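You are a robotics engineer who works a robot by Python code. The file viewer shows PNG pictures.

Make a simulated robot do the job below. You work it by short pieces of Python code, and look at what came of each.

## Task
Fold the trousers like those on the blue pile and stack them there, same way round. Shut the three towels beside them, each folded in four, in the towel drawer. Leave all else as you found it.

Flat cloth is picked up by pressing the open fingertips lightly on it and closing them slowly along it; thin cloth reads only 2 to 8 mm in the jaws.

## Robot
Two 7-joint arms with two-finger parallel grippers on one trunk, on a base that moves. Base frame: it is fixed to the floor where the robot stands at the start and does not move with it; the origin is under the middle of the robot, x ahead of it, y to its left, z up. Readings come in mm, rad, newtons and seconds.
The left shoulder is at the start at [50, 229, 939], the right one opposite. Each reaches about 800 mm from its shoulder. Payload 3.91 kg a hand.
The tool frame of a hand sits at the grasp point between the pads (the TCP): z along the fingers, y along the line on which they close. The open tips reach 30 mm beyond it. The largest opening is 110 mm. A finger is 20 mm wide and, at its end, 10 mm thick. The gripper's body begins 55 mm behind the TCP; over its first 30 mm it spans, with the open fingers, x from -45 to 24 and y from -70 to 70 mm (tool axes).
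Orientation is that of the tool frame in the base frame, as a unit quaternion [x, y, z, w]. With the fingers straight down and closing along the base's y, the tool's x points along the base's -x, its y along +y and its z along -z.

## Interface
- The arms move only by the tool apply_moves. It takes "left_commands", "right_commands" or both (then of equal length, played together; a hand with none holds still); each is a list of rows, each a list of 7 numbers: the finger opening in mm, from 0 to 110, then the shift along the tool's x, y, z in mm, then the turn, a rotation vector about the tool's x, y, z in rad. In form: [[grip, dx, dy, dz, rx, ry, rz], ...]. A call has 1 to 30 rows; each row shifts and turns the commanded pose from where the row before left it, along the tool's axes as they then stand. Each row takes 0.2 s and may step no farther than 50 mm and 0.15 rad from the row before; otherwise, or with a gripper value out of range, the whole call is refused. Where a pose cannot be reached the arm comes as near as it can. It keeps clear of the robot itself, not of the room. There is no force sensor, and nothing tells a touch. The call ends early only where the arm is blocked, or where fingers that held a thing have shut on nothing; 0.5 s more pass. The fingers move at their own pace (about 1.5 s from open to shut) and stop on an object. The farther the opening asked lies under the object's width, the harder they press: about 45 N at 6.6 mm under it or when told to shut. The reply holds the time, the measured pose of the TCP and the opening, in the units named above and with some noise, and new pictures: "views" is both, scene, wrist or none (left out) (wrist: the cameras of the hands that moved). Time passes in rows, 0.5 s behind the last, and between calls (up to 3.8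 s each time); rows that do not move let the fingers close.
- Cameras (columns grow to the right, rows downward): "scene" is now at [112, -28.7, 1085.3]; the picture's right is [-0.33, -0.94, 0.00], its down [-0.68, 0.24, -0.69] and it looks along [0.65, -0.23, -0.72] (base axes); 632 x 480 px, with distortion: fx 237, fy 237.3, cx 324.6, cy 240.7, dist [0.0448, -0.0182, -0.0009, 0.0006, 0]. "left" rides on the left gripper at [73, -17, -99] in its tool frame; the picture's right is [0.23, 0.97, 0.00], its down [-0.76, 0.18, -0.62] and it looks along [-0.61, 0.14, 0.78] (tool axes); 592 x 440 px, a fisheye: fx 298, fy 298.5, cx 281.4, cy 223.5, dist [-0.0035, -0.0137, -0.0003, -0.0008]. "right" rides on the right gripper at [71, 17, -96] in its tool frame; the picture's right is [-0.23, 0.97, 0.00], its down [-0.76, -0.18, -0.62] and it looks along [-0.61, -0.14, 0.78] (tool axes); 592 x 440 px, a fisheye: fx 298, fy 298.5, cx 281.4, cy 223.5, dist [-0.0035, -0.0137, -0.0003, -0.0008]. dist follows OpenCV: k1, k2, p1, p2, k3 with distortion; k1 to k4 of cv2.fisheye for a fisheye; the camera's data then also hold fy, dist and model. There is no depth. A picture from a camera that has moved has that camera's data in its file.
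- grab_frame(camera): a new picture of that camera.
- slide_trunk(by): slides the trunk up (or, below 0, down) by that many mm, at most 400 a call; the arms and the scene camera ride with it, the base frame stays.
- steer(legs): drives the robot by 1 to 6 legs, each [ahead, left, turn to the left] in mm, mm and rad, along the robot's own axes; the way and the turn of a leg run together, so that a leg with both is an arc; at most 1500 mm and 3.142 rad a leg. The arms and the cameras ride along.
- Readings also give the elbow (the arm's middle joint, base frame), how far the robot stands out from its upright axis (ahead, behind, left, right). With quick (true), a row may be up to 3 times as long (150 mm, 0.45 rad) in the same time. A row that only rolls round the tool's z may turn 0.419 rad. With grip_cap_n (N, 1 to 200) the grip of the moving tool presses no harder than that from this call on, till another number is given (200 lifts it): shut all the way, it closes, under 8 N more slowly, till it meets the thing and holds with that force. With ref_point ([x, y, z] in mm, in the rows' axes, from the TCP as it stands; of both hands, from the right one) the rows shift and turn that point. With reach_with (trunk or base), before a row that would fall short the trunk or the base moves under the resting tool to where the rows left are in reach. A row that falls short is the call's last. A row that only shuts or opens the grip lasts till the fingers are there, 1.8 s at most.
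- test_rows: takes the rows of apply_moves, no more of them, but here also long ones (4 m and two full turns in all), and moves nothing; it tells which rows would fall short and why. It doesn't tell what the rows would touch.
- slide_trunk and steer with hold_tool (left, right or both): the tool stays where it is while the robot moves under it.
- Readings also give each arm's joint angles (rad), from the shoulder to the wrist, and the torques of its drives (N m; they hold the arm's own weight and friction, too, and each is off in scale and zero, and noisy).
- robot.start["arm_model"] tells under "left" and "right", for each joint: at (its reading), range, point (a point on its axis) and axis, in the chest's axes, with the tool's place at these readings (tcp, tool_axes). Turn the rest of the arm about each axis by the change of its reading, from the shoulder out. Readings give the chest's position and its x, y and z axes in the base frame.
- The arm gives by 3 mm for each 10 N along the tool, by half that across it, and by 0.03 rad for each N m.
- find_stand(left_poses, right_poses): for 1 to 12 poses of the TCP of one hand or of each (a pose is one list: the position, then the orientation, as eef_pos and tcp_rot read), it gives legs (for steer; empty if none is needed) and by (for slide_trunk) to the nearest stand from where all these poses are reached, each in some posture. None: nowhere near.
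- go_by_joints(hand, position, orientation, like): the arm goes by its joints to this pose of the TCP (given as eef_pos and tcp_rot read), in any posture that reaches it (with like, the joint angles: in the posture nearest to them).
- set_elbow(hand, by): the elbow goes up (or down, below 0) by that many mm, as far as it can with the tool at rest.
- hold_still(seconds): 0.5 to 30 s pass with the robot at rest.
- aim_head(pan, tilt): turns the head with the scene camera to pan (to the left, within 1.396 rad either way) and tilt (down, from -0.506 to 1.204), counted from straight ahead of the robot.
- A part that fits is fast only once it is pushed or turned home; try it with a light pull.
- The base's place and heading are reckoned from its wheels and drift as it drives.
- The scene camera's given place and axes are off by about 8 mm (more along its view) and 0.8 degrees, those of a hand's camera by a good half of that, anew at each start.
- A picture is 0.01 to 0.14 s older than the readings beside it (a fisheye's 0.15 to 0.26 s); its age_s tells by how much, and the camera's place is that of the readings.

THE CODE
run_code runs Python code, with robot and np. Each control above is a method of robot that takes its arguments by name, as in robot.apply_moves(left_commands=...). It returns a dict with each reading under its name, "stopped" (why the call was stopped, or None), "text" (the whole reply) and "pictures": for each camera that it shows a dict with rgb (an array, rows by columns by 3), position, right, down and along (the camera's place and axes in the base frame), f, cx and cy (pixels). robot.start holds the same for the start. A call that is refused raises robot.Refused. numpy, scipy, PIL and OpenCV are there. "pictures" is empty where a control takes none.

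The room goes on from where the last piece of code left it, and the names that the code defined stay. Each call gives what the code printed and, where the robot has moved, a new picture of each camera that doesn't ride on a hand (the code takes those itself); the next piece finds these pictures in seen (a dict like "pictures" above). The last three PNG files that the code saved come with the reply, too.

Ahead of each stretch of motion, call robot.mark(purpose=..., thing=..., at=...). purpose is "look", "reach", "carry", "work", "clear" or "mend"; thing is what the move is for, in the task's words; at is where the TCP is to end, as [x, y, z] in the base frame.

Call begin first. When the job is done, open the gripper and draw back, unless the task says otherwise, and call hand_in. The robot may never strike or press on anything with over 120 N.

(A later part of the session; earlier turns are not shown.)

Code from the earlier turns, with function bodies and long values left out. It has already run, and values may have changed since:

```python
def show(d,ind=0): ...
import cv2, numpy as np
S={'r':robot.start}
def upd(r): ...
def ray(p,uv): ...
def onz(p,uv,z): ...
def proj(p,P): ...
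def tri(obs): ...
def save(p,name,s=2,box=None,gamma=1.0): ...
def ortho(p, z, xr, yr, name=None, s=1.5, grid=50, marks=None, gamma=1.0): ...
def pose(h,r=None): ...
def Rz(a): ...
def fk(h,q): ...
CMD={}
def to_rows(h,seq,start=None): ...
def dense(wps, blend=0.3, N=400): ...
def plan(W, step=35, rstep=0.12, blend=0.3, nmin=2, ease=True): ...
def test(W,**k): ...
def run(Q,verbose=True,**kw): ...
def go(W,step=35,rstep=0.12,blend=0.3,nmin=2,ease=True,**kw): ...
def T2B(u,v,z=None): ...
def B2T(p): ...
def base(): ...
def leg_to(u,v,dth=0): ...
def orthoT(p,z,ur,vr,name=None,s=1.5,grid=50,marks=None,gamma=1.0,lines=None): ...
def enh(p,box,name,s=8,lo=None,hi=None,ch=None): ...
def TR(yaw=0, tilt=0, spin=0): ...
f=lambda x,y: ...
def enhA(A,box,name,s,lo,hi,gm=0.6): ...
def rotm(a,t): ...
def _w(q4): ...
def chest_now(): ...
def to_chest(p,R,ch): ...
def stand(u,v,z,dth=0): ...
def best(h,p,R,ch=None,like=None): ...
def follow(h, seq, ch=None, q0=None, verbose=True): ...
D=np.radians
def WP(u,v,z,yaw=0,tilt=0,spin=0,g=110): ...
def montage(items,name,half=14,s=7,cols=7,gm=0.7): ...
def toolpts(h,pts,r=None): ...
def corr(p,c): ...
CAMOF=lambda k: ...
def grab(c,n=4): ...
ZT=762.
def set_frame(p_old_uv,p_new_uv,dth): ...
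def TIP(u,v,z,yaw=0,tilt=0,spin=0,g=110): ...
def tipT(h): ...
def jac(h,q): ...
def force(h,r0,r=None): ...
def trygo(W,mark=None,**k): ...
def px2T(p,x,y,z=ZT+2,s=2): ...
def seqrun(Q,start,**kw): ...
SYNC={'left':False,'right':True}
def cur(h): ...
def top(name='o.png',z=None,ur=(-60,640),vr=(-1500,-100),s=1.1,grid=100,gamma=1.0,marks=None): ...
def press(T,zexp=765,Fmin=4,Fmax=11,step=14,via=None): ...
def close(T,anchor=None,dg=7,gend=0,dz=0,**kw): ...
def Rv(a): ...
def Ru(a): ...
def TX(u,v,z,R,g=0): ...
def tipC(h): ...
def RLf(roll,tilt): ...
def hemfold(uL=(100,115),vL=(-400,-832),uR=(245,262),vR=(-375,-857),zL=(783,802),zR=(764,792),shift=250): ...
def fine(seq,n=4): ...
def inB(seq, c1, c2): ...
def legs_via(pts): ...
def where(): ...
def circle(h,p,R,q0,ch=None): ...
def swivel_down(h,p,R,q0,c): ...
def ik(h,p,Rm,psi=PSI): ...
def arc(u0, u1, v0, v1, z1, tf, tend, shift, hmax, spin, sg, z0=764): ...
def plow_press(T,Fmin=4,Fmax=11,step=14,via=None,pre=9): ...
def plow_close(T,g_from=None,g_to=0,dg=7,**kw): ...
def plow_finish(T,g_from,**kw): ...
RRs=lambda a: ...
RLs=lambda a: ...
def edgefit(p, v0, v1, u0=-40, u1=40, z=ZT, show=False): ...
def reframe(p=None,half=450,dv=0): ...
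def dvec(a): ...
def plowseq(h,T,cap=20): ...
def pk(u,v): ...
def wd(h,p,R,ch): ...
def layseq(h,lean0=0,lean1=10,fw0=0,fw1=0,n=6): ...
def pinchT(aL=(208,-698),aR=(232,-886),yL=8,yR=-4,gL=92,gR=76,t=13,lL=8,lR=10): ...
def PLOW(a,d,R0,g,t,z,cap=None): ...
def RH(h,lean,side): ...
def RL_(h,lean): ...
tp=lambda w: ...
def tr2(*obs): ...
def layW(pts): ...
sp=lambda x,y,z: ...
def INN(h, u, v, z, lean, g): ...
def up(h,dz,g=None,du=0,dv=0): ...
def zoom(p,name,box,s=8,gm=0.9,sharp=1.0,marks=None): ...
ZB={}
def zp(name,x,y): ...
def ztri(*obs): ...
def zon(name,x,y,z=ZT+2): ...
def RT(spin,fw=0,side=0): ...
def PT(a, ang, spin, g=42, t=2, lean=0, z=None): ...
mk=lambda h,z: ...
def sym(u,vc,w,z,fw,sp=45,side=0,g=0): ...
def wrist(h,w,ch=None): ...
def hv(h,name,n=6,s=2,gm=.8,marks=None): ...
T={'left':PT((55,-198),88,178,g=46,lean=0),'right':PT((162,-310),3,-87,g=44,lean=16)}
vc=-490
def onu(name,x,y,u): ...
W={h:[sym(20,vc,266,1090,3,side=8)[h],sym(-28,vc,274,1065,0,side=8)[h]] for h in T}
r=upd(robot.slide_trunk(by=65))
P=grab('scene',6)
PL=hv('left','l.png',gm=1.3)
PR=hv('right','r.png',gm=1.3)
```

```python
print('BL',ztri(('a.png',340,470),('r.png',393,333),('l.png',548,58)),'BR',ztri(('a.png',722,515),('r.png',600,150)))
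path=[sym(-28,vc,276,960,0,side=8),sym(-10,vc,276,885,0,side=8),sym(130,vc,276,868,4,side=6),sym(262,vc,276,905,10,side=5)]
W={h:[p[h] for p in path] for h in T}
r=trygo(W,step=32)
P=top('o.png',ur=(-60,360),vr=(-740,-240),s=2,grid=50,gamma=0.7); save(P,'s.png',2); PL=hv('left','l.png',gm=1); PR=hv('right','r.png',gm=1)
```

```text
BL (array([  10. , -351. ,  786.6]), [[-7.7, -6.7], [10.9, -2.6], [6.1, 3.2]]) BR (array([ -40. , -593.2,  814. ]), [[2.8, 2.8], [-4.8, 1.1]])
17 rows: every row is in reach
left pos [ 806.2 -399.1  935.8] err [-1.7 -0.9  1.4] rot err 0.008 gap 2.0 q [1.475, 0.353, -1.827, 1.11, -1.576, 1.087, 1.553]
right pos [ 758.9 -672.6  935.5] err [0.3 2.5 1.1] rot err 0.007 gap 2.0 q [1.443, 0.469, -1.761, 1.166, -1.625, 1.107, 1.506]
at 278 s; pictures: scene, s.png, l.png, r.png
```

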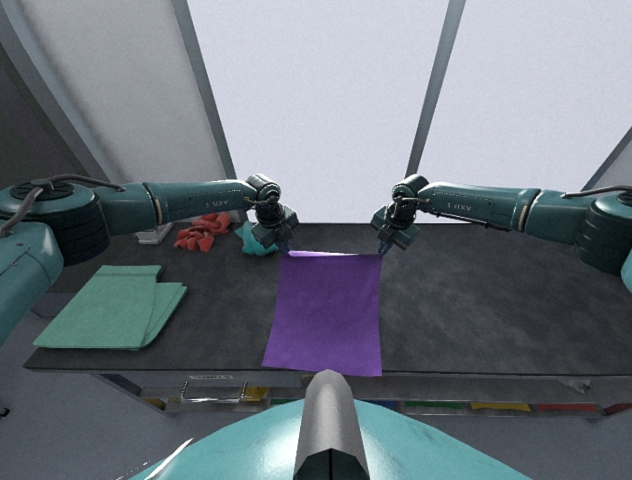

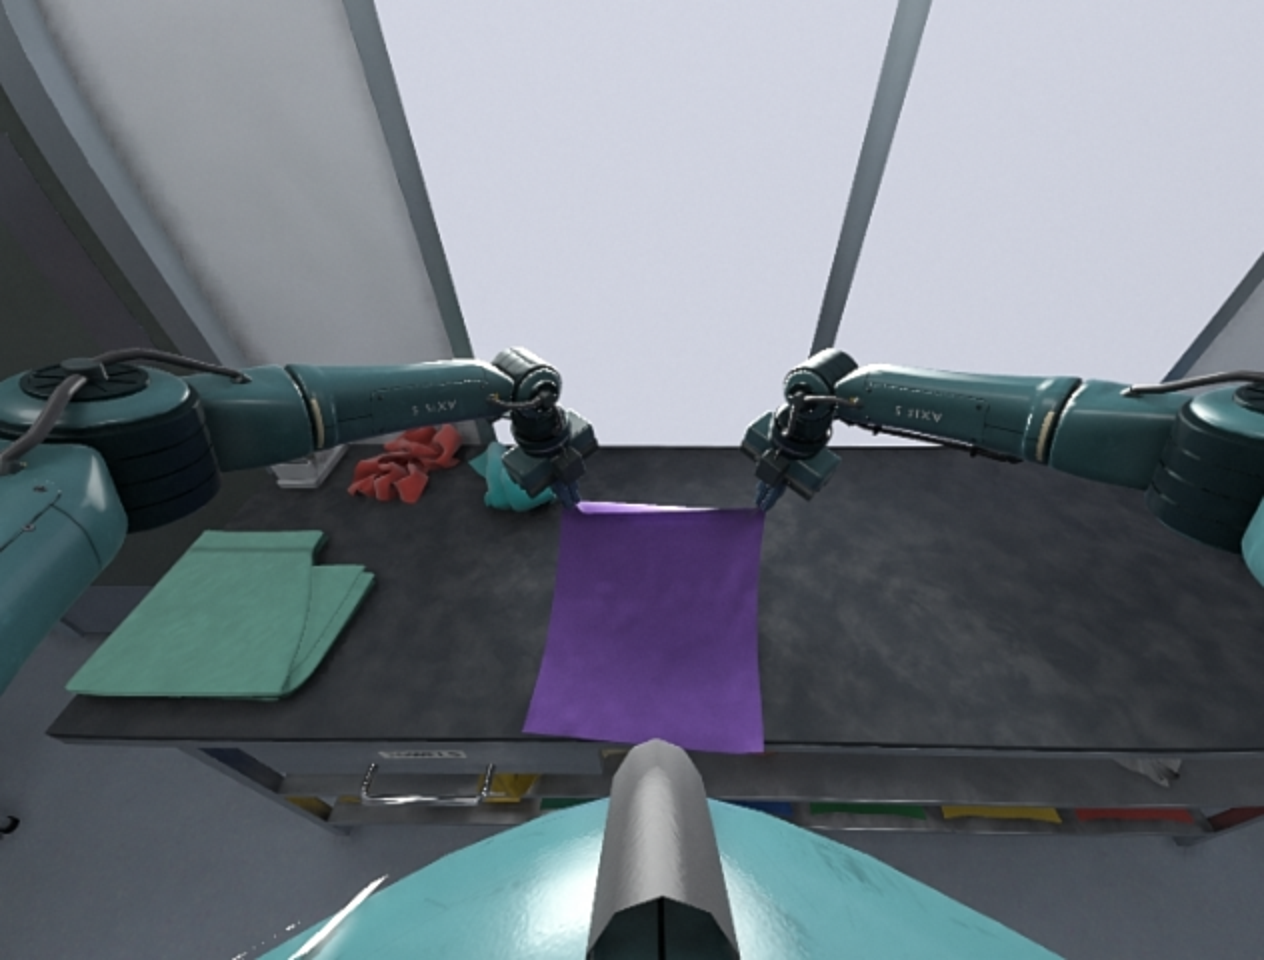

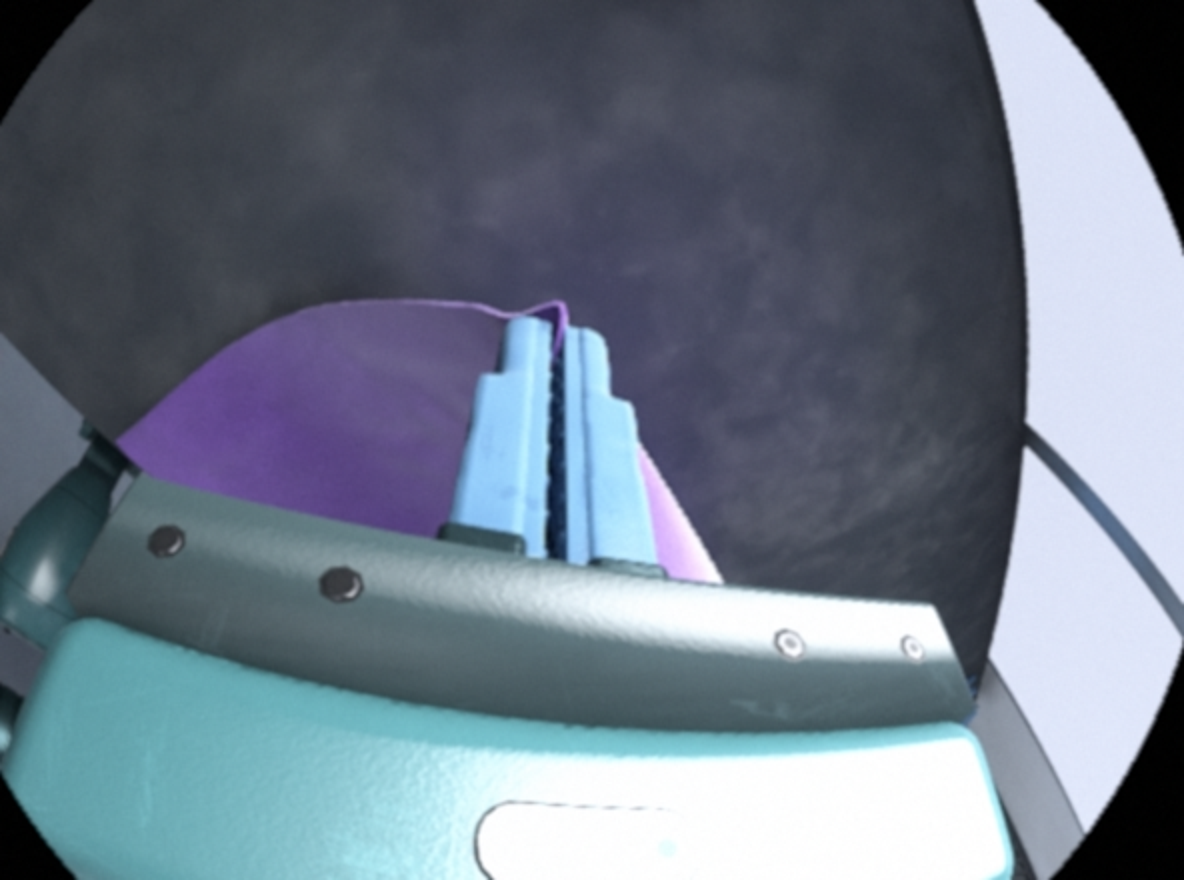

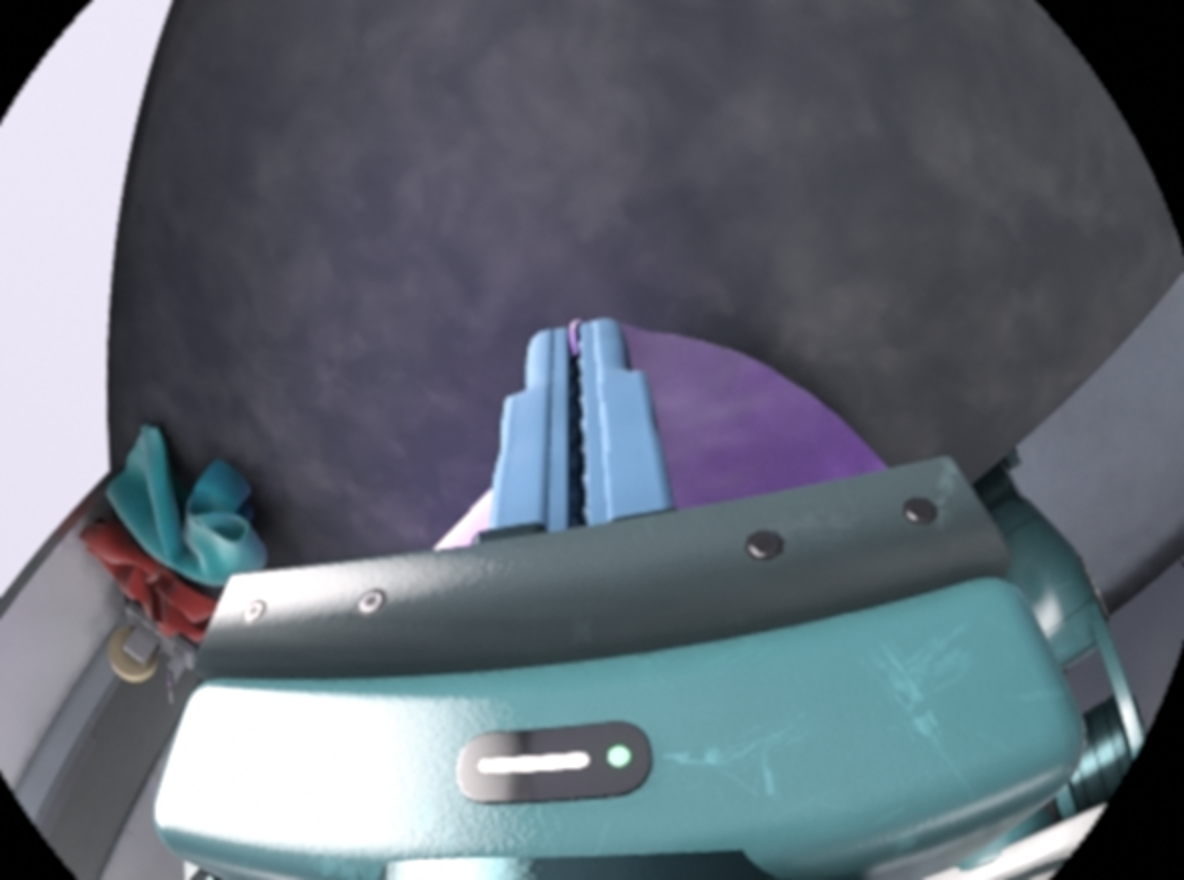

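```python
ZB['s.png']=(P,(0,0),2)
print(zon('s.png',525,731),zon('s.png',763,752),zon('s.png',548,640),zon('s.png',757,640))
W={'left':[TX(294,vc+138,920,RT(225,15,-5),0)],'right':[TX(314,vc-137,920,RT(-225,15,5),0)]}
r=trygo(W,step=20)
P=top('o.png',ur=(-60,360),vr=(-740,-240),s=2,grid=50,gamma=0.7); PL=hv('left','l.png',gm=.8); PR=hv('right','r.png',gm=.8)
```

```text
[   7.1 -312.1  764. ] [ -13.1 -601.3  764. ] [ 127.8 -319.3  764. ] [ 130.9 -617.   764. ]
4 rows: every row is in reach
left pos [ 837.3 -404.2  948.7] err [ 0.4 -0.8 -0.2] rot err 0.009 gap 2.0 q [1.484, 0.321, -1.819, 1.035, -1.616, 1.03, 1.524]
right pos [ 807.9 -682.2  948.5] err [ 0.4  0.6 -0.4] rot err 0.003 gap 2.0 q [1.442, 0.368, -1.731, 0.944, -1.63, 1.066, 1.398]
at 280 s; pictures: scene, o.png, l.png, r.png
```

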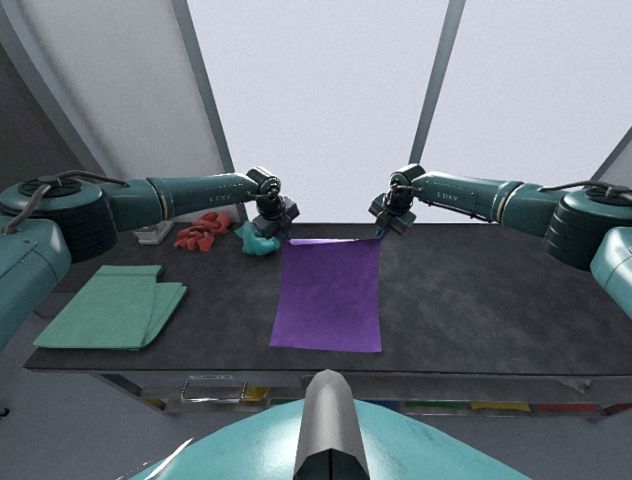

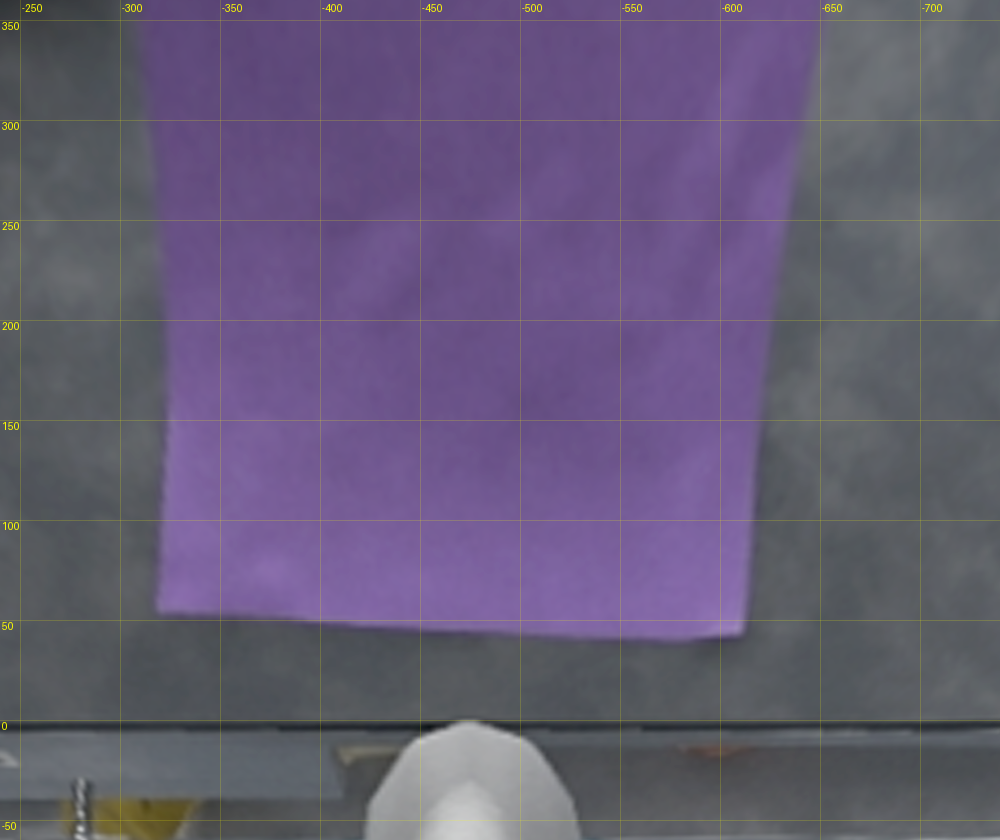

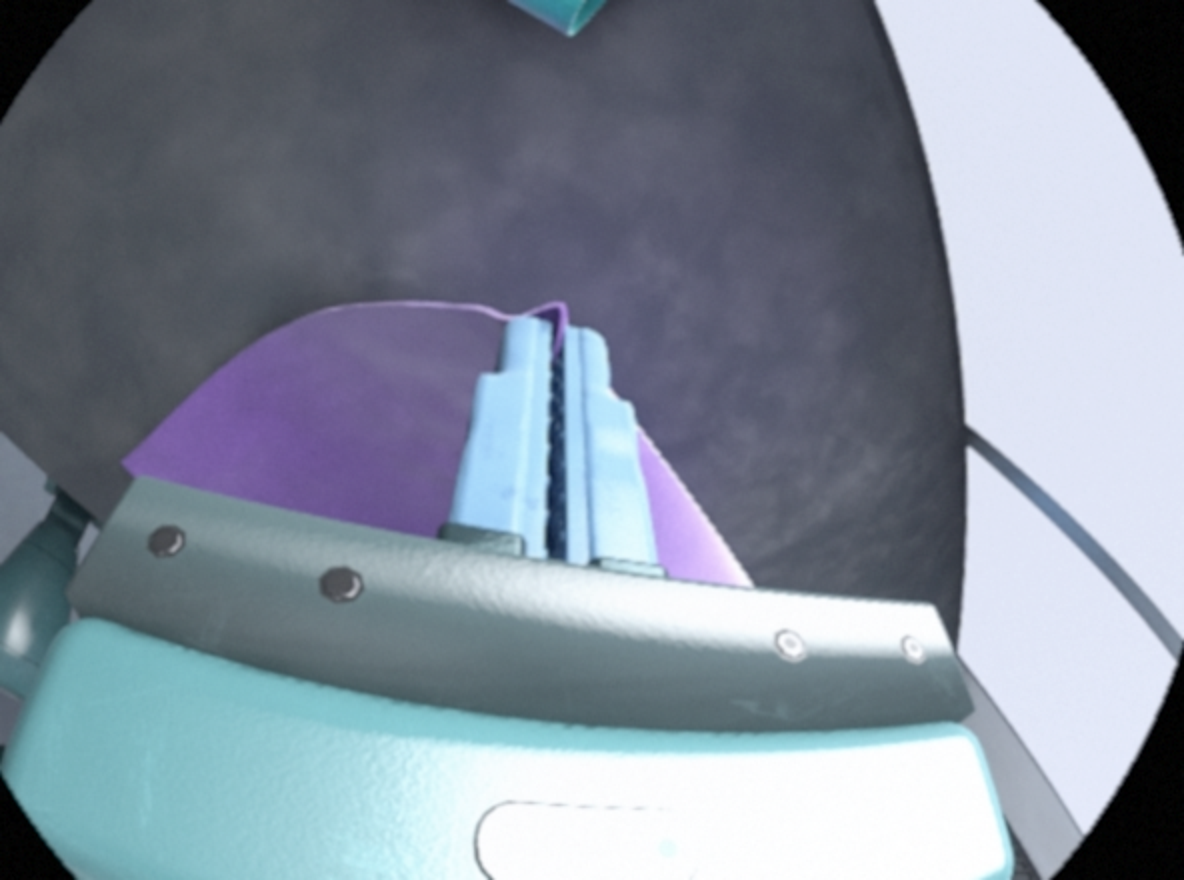

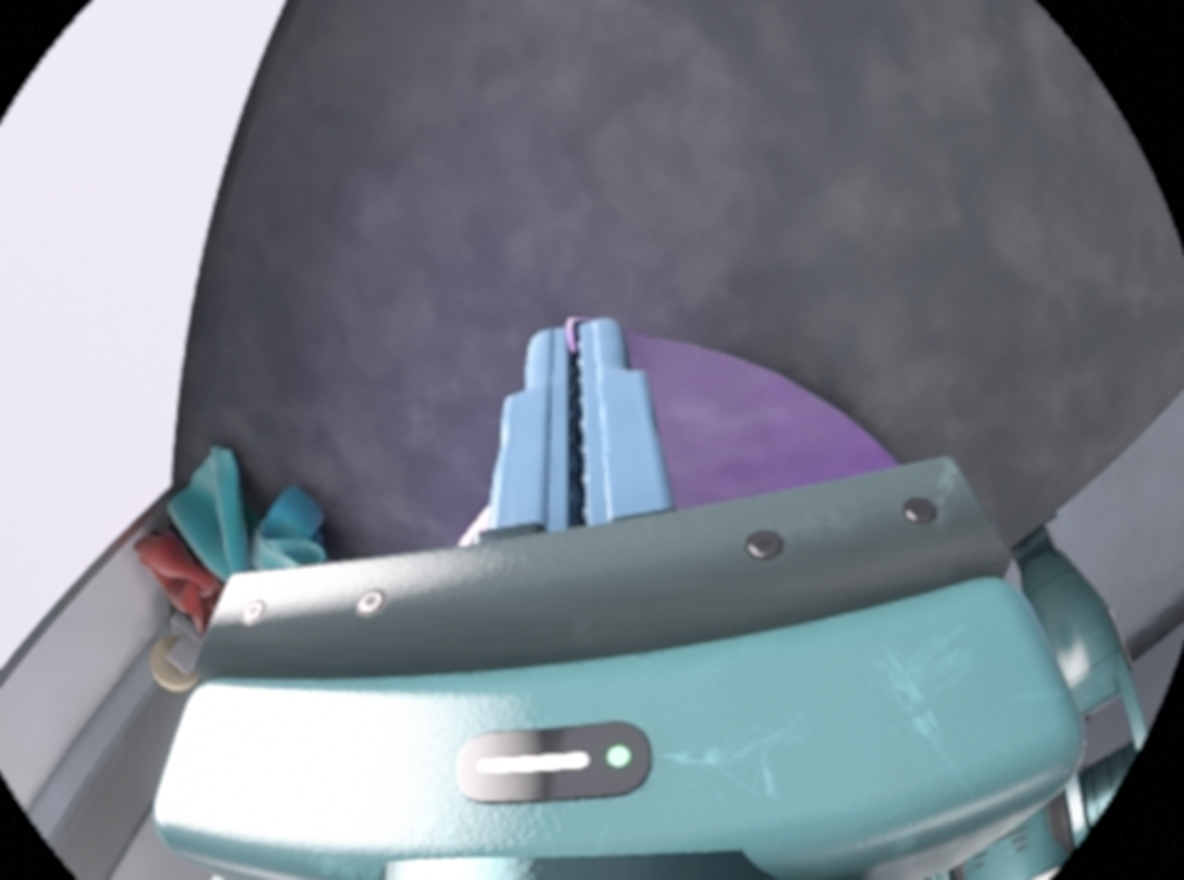

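```python
def pair(cl,cr,du,z,w,fw,side,g=0,sp=45):
    # cl, cr: lower corners (u,v); hands du up the towel from its lower edge, w apart
    cl=np.array(cl,float); cr=np.array(cr,float); e=(cl-cr)/np.linalg.norm(cl-cr); n=np.array([e[1],-e[0]]); m=(cl+cr)/2; a=np.degrees(np.arctan2(n[1],n[0]))
    du=du if isinstance(du,tuple) else (du,du)
    L=m+e*w/2+n*du[0]; R=m-e*w/2+n*du[1]
    return {'left':TX(L[0],L[1],z,RT(180+sp+a,fw,-side),g),'right':TX(R[0],R[1],z,RT(-180-sp+a,fw,side),g)}
CL,CR=(54,-318),(40,-612)
path=[pair(CL,CR,(178,182),912,275,10,5),pair(CL,CR,(100,98),848,273,3,3),pair(CL,CR,(30,24),795,270,-4,-3)]
W={h:[p[h] for p in path] for h in T}
r=trygo(W,step=26)
P=top('o.png',ur=(-60,360),vr=(-740,-240),s=2,grid=50,gamma=0.7); PL=hv('left','l.png',gm=.8,marks=[(*CL,ZT+2)]); PR=hv('right','r.png',gm=.8,marks=[(*CR,ZT+2)])
```

```text
12 rows: every row is in reach
left pos [ 643.  -349.9  825.7] err [1.  2.4 0.8] rot err 0.004 gap 2.0 q [1.363, 0.469, -2.035, 1.543, -1.723, 1.094, 1.883]
right pos [ 577.  -614.   825.6] err [ 0.1 -2.9  0.7] rot err 0.007 gap 2.0 q [1.295, 0.515, -1.951, 1.628, -1.824, 1.155, 2.058]
at 283 s; pictures: scene, o.png, l.png, r.png
```

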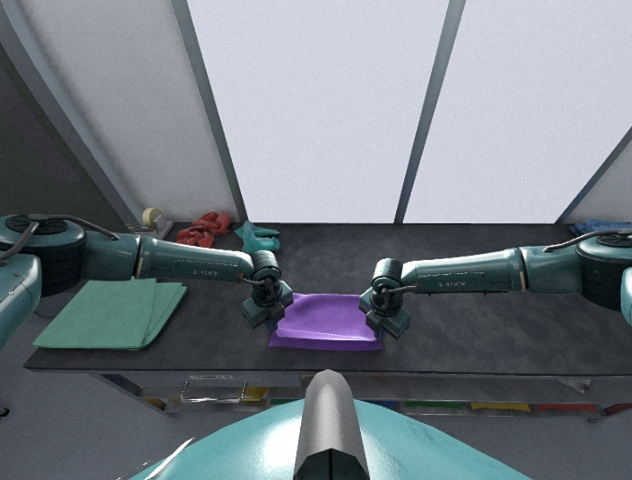

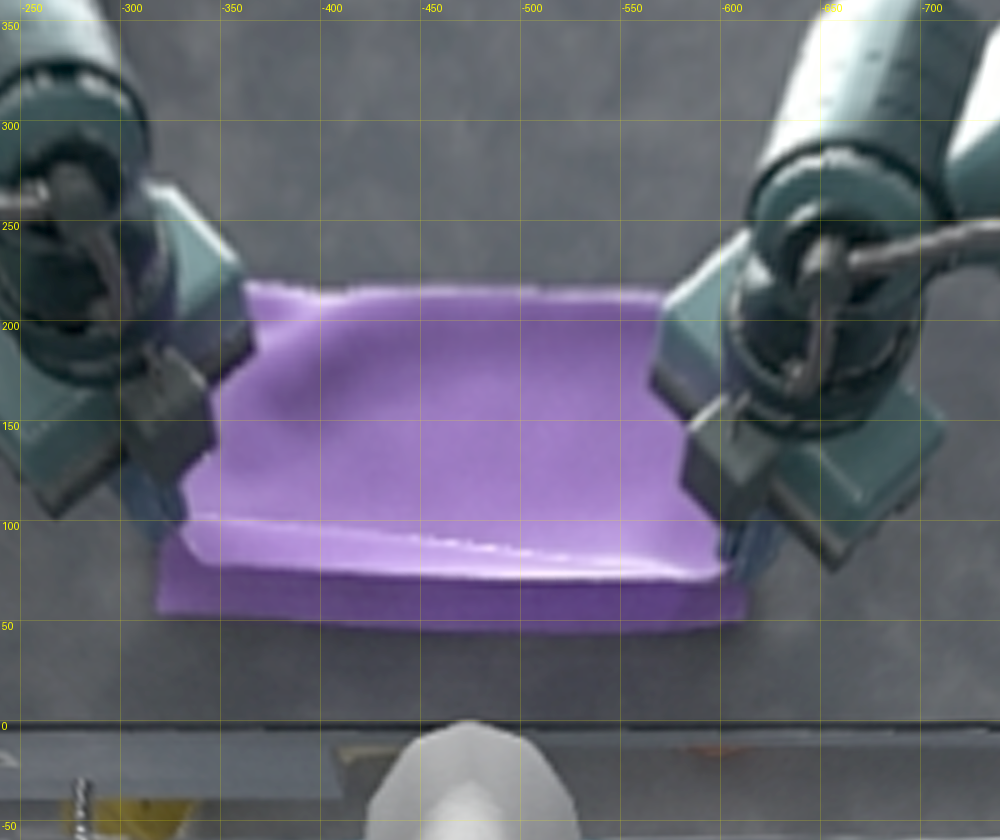

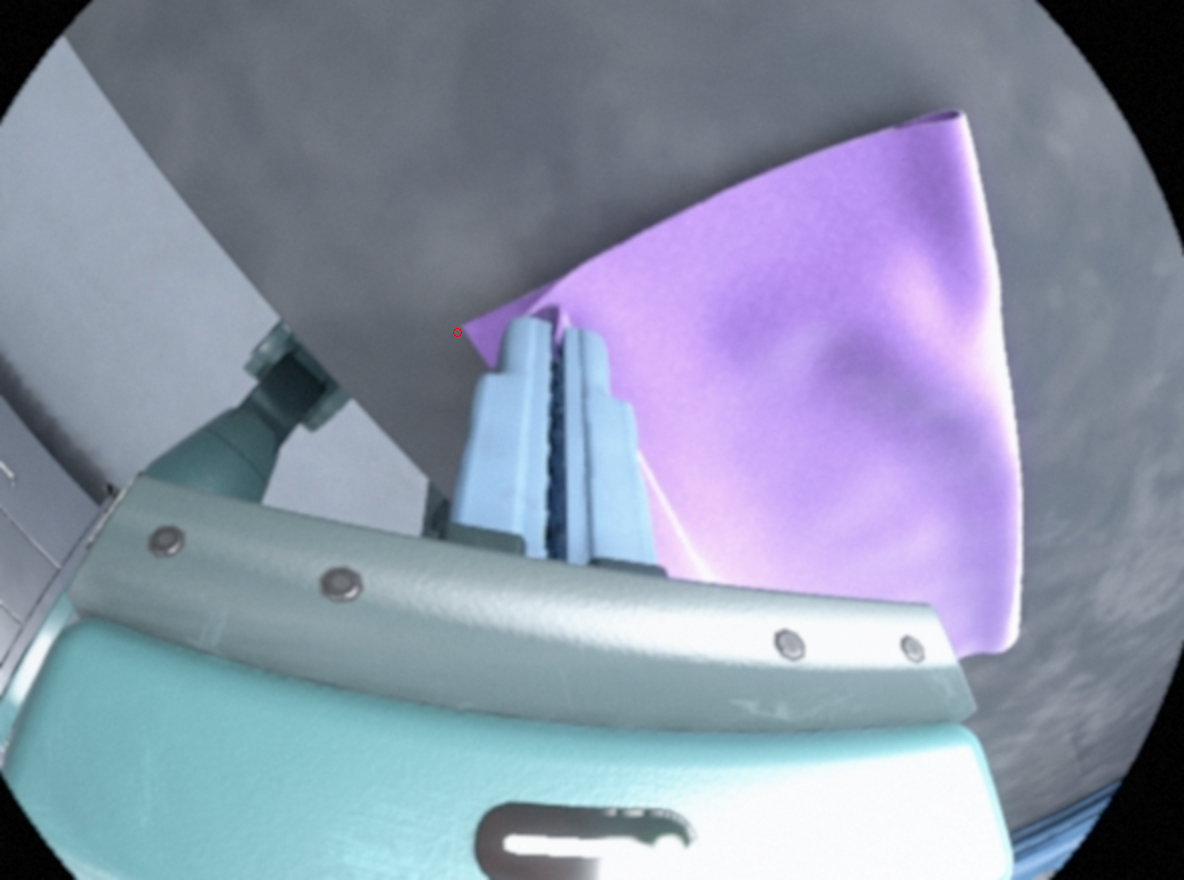

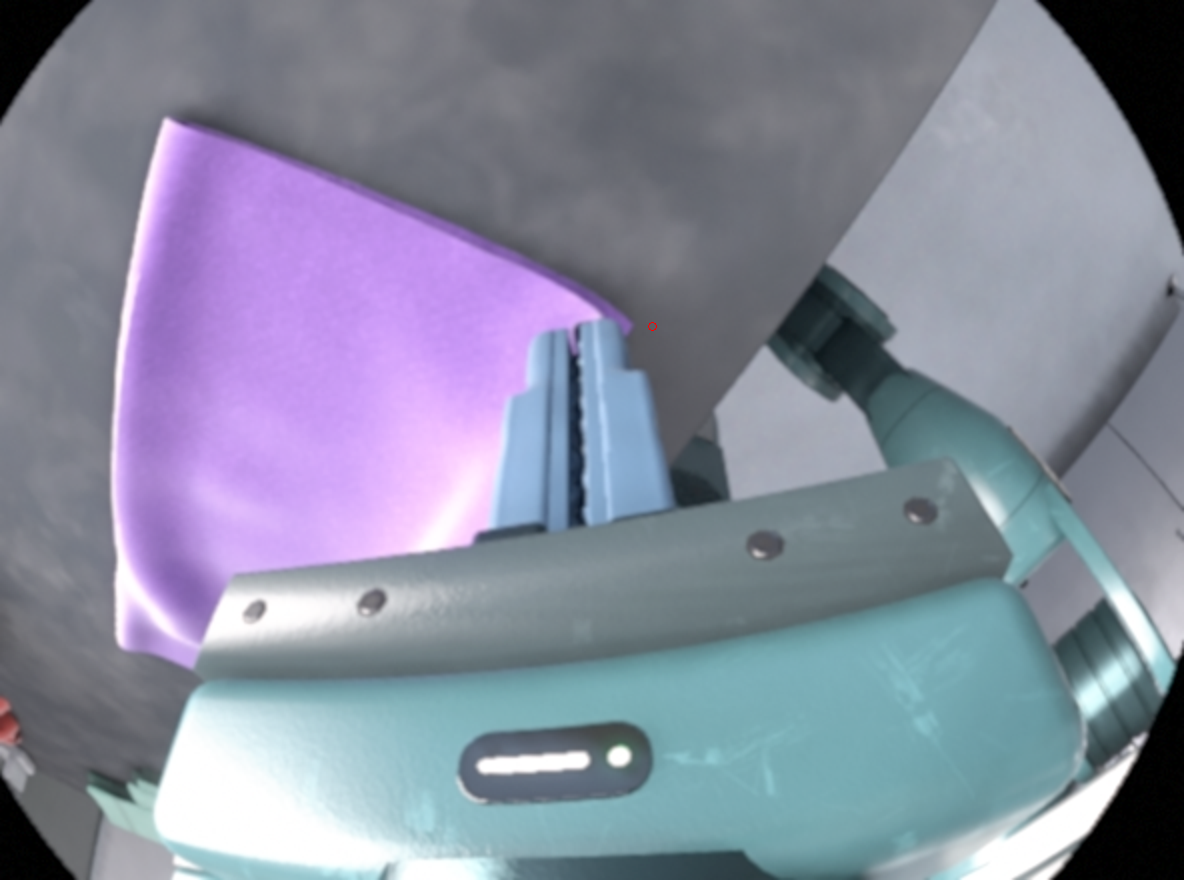

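```python
def release(outdir,g=36,rise=35,extra=None):
    # open with the inner finger at rest (outdir: table angle toward the outer finger), then rise
    W={}
    for h,a in outdir.items():
        p,R=cur(h); d=np.r_[T2B(*dvec(a))-T2B(0,0),0]
        W[h]=[(p+d*(g/2-1)+[0,0,1.5],R,g),(p+d*(g/2+4)+[0,0,rise],R,g)]
    return W
E=pair(CL,CR,(20,13),769,267,-5,-4)
E['right']=(E['right'][0]+[0,0,2.4],*E['right'][1:])
r=trygo({h:[E[h]] for h in T},step=14)
robot.mark(purpose='clear',thing='purple towel',at=[float(x) for x in E['right'][0]+[0,0,35]])
W=release({'left':132,'right':-138})
r=go({h:[W[h][0]] for h in T},step=6,ease=False,verbose=False)
r=go({h:[W[h][1]] for h in T},step=20)
P=top('o.png',ur=(-60,360),vr=(-740,-240),s=2,grid=50,gamma=0.7); PL=hv('left','l.png',gm=.9); PR=hv('right','r.png',gm=.9)
```

```text
4 rows: every row is in reach
left pos [ 632.5 -350.   798.3] err [ 0.1  2.1 -0.5] rot err 0.011 gap 2.0 q [1.307, 0.428, -2.056, 1.491, -1.749, 1.08, 1.892]
right pos [ 565.4 -608.7  801. ] err [-1.7 -1.9 -0.2] rot err 0.006 gap 2.0 q [1.26, 0.471, -1.991, 1.581, -1.829, 1.131, 2.066]
left pos [ 620.7 -331.7  833.5] err [-0.2 -0.4  0.2] rot err 0.002 gap 35.5 q [1.381, 0.531, -2.051, 1.66, -1.759, 1.126, 1.939]
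right pos [ 546.3 -619.6  836.5] err [-0.4  0.7  0.5] rot err 0.000 gap 35.9 q [1.321, 0.569, -1.981, 1.752, -1.834, 1.185, 2.119]
at 286 s; pictures: scene, o.png, l.png, r.png
```

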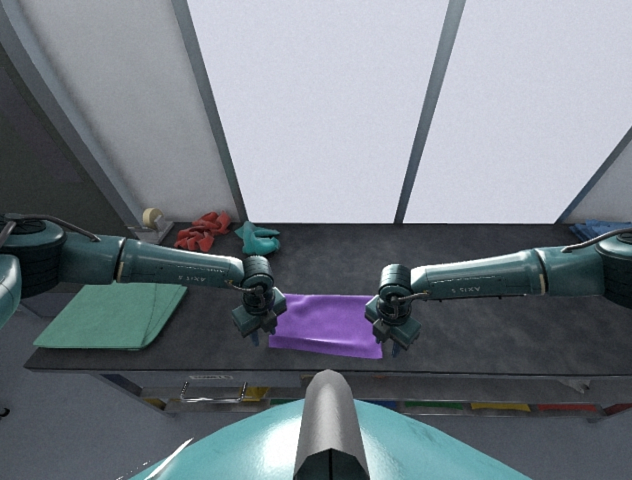

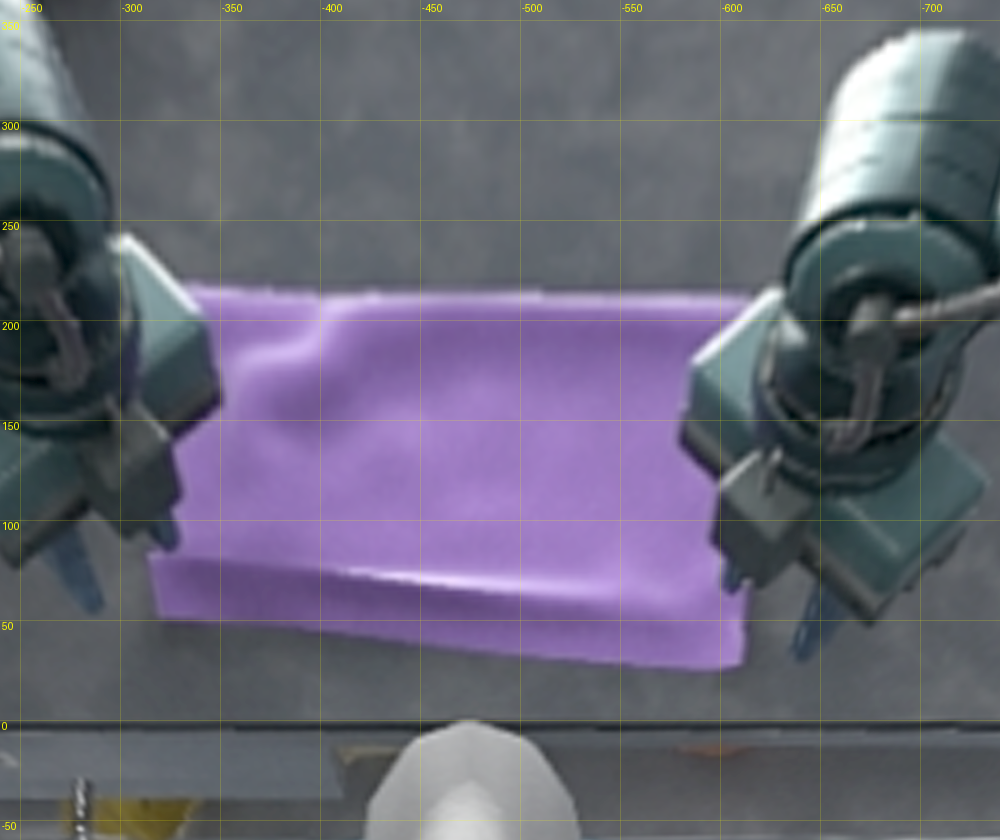

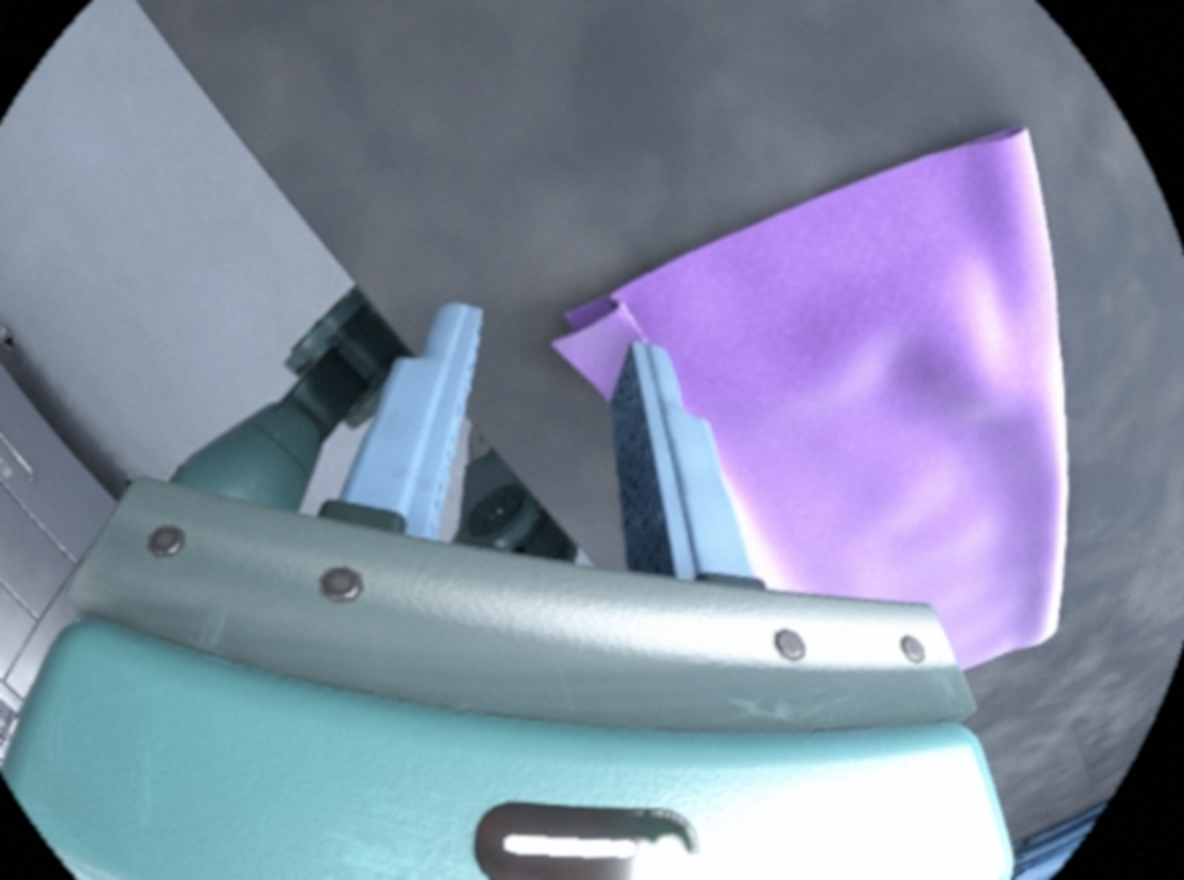

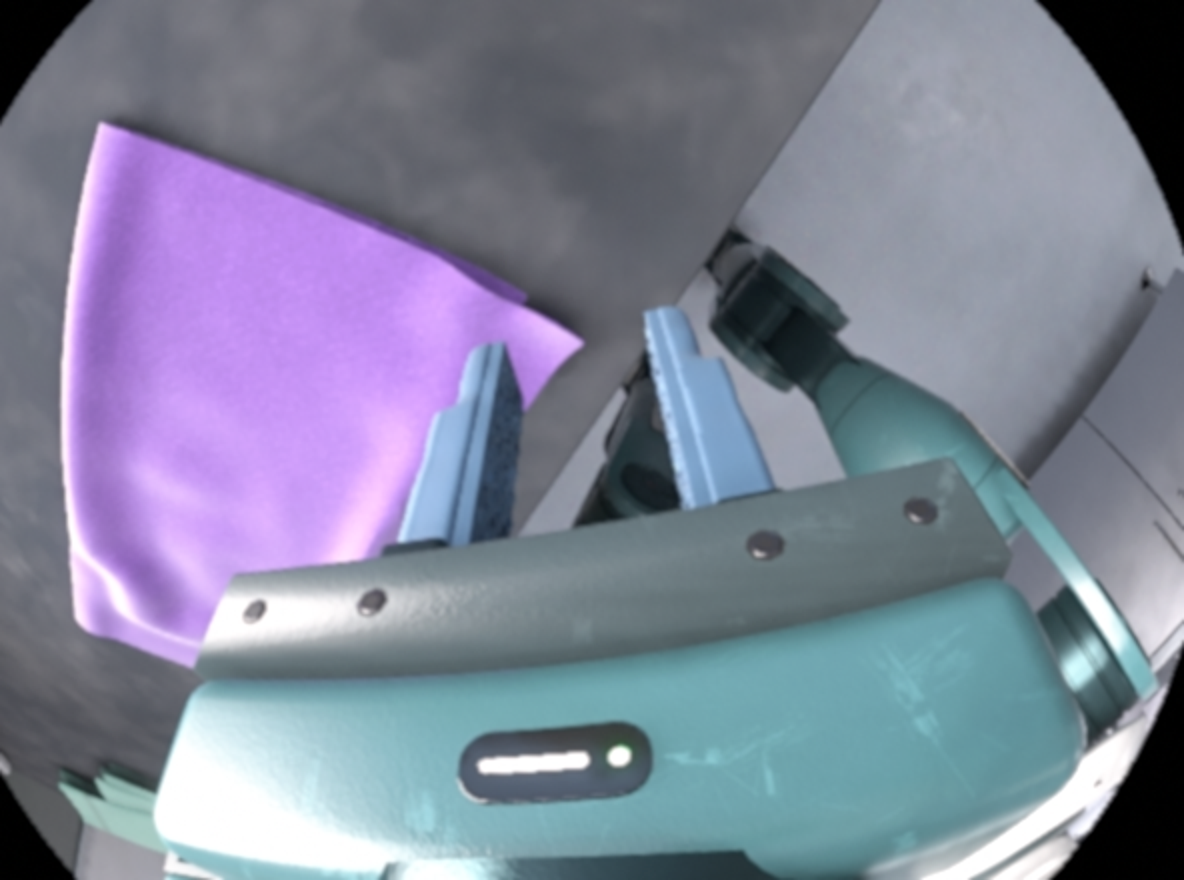

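```python
print('right end',[zon('r.png',x,y,z)[:2].tolist() for x,y,z in [(100,122,772),(330,200,764),(527,298,765),(583,343,765)]])
print('left end',[zon('l.png',x,y,z)[:2].tolist() for x,y,z in [(1027,128,770),(800,205,765),(565,315,764),(552,343,765)]])
print('far fold',zon('l.png',1055,632,772),zon('r.png',80,625,770))
```

```text
right end [[200.6, -620.3], [116.0, -617.1], [46.6, -612.2], [22.3, -605.8]]
left end [[214.8, -325.8], [134.8, -320.7], [56.3, -317.5], [47.7, -323.1]]
far fold [ 206.1 -603.5  772. ] [ 209.9 -340.1  770. ]
at 286 s; pictures: none, as the robot has not moved
```

```python
T={'right':PT((120,-585),-93,-183,g=44,t=4,lean=0)}
T['right']['R']=Rv(6)*TR(0,0,D(-183))
for h in ('left','right'): SYNC[h]=True
restL=TX(130,-190,960,RT(190,10,0),44)
robot.mark(purpose='reach',thing='purple towel',at=[float(x) for x in mk('right',768)[0]])
r=trygo({'right':[mk('right',800),mk('right',790)],'left':[up('left',70,dv=50,du=20),restL]},step=35,rstep=0.14)
plow_press(T,pre=8,step=20)
PR=hv('right','b.png',n=3)
r=plow_finish(T,g_from=None,dg=7,grip_cap_n=22)
PR=hv('right','r.png')
```

```text
12 rows: every row is in reach
right pos [ 633.  -632.3  818.6] err [ 0.1 -0.3 -0. ] rot err 0.005 gap 42.9 q [1.325, 0.55, -2.004, 1.532, -1.862, 0.883, 1.199]
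left pos [ 706.8 -217.8  989.3] err [ 1.   0.4 -0.2] rot err 0.006 gap 44.5 q [1.717, 1.0, -1.977, 1.859, -1.71, 1.166, 1.054]
2 rows: every row is in reach
right dz -3 lag [0.2 0.3 3. ] [-2.8 -1.9  9.8]
right tip [ 129.8 -588.   769.7] [-2.2 -2.6  8.6] gap 3.9
at 293 s; pictures: scene, b.png, r.png
```

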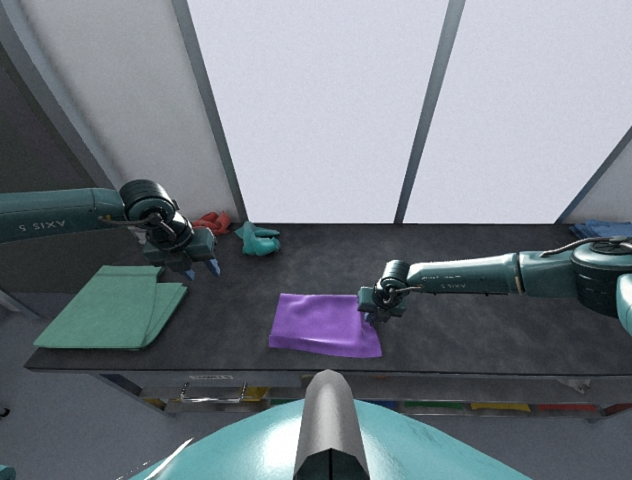

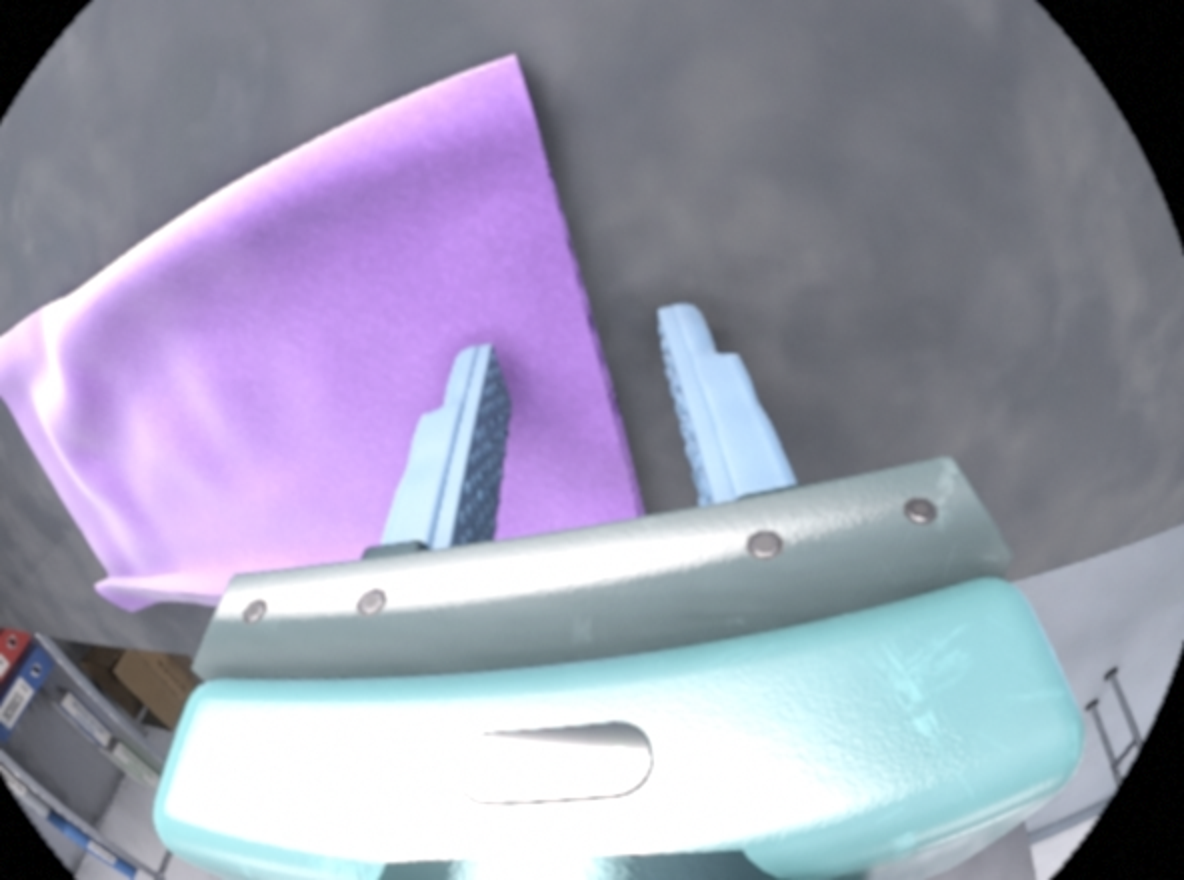

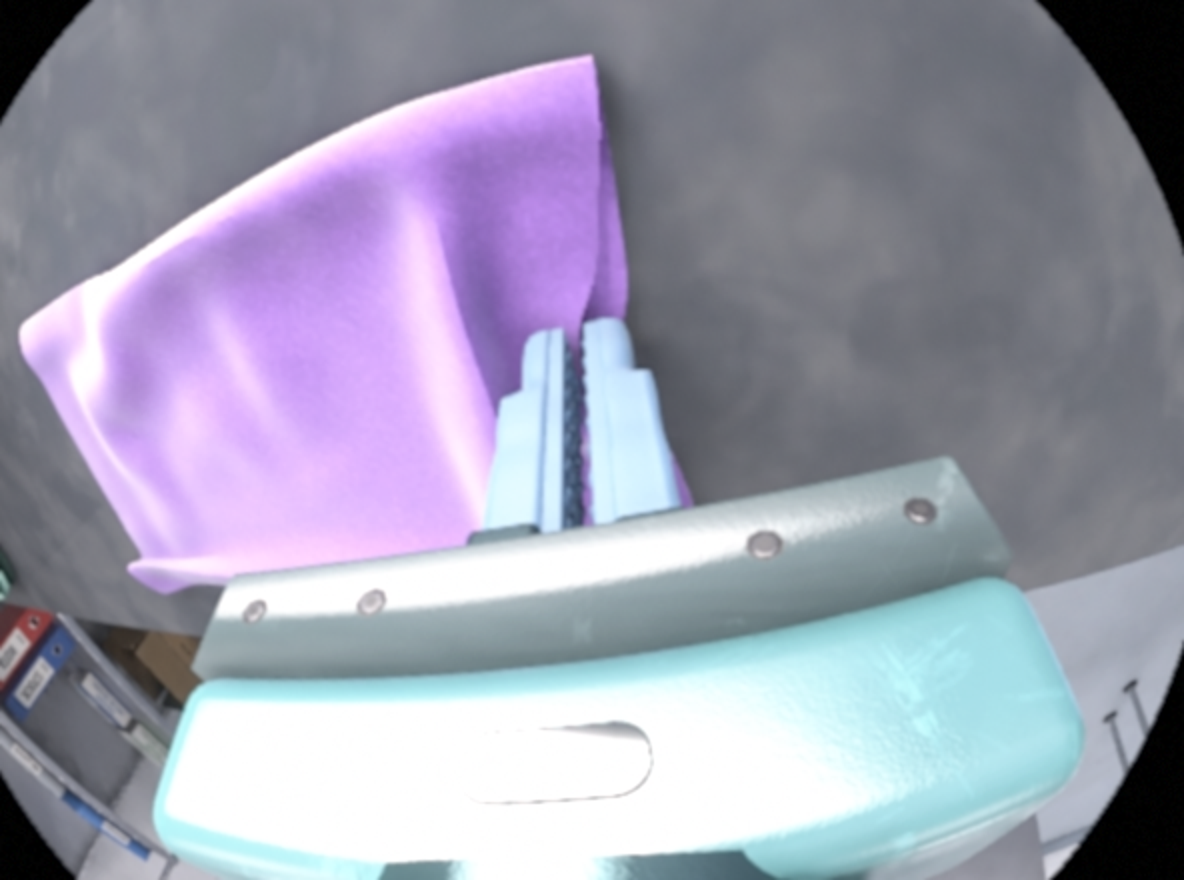

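```python
zoom(PR,'a.png',(220,90,380,270),6,gm=1.3)
robot.mark(purpose='work',thing='purple towel',at=[float(x) for x in T2B(140,-351,800)])
SYNC['right']=False
r=trygo({'right':[TX(130,-584,782,RT(-183,6,4),0),TX(131,-568,805,RT(-183,6,2),0)]},step=18)
PR=hv('right','r.png',gm=1); P=grab('scene',6); zoom(P,'b.png',(330,270,430,370),9,gm=0.7)
```

```text
4 rows: every row is in reach
right pos [ 642.  -592.1  835. ] err [-0.5 -0.2  0.2] rot err 0.006 gap 2.0 q [1.358, 0.426, -1.998, 1.515, -1.871, 0.983, 1.299]
at 295 s; pictures: scene, a.png, r.png, b.png
```

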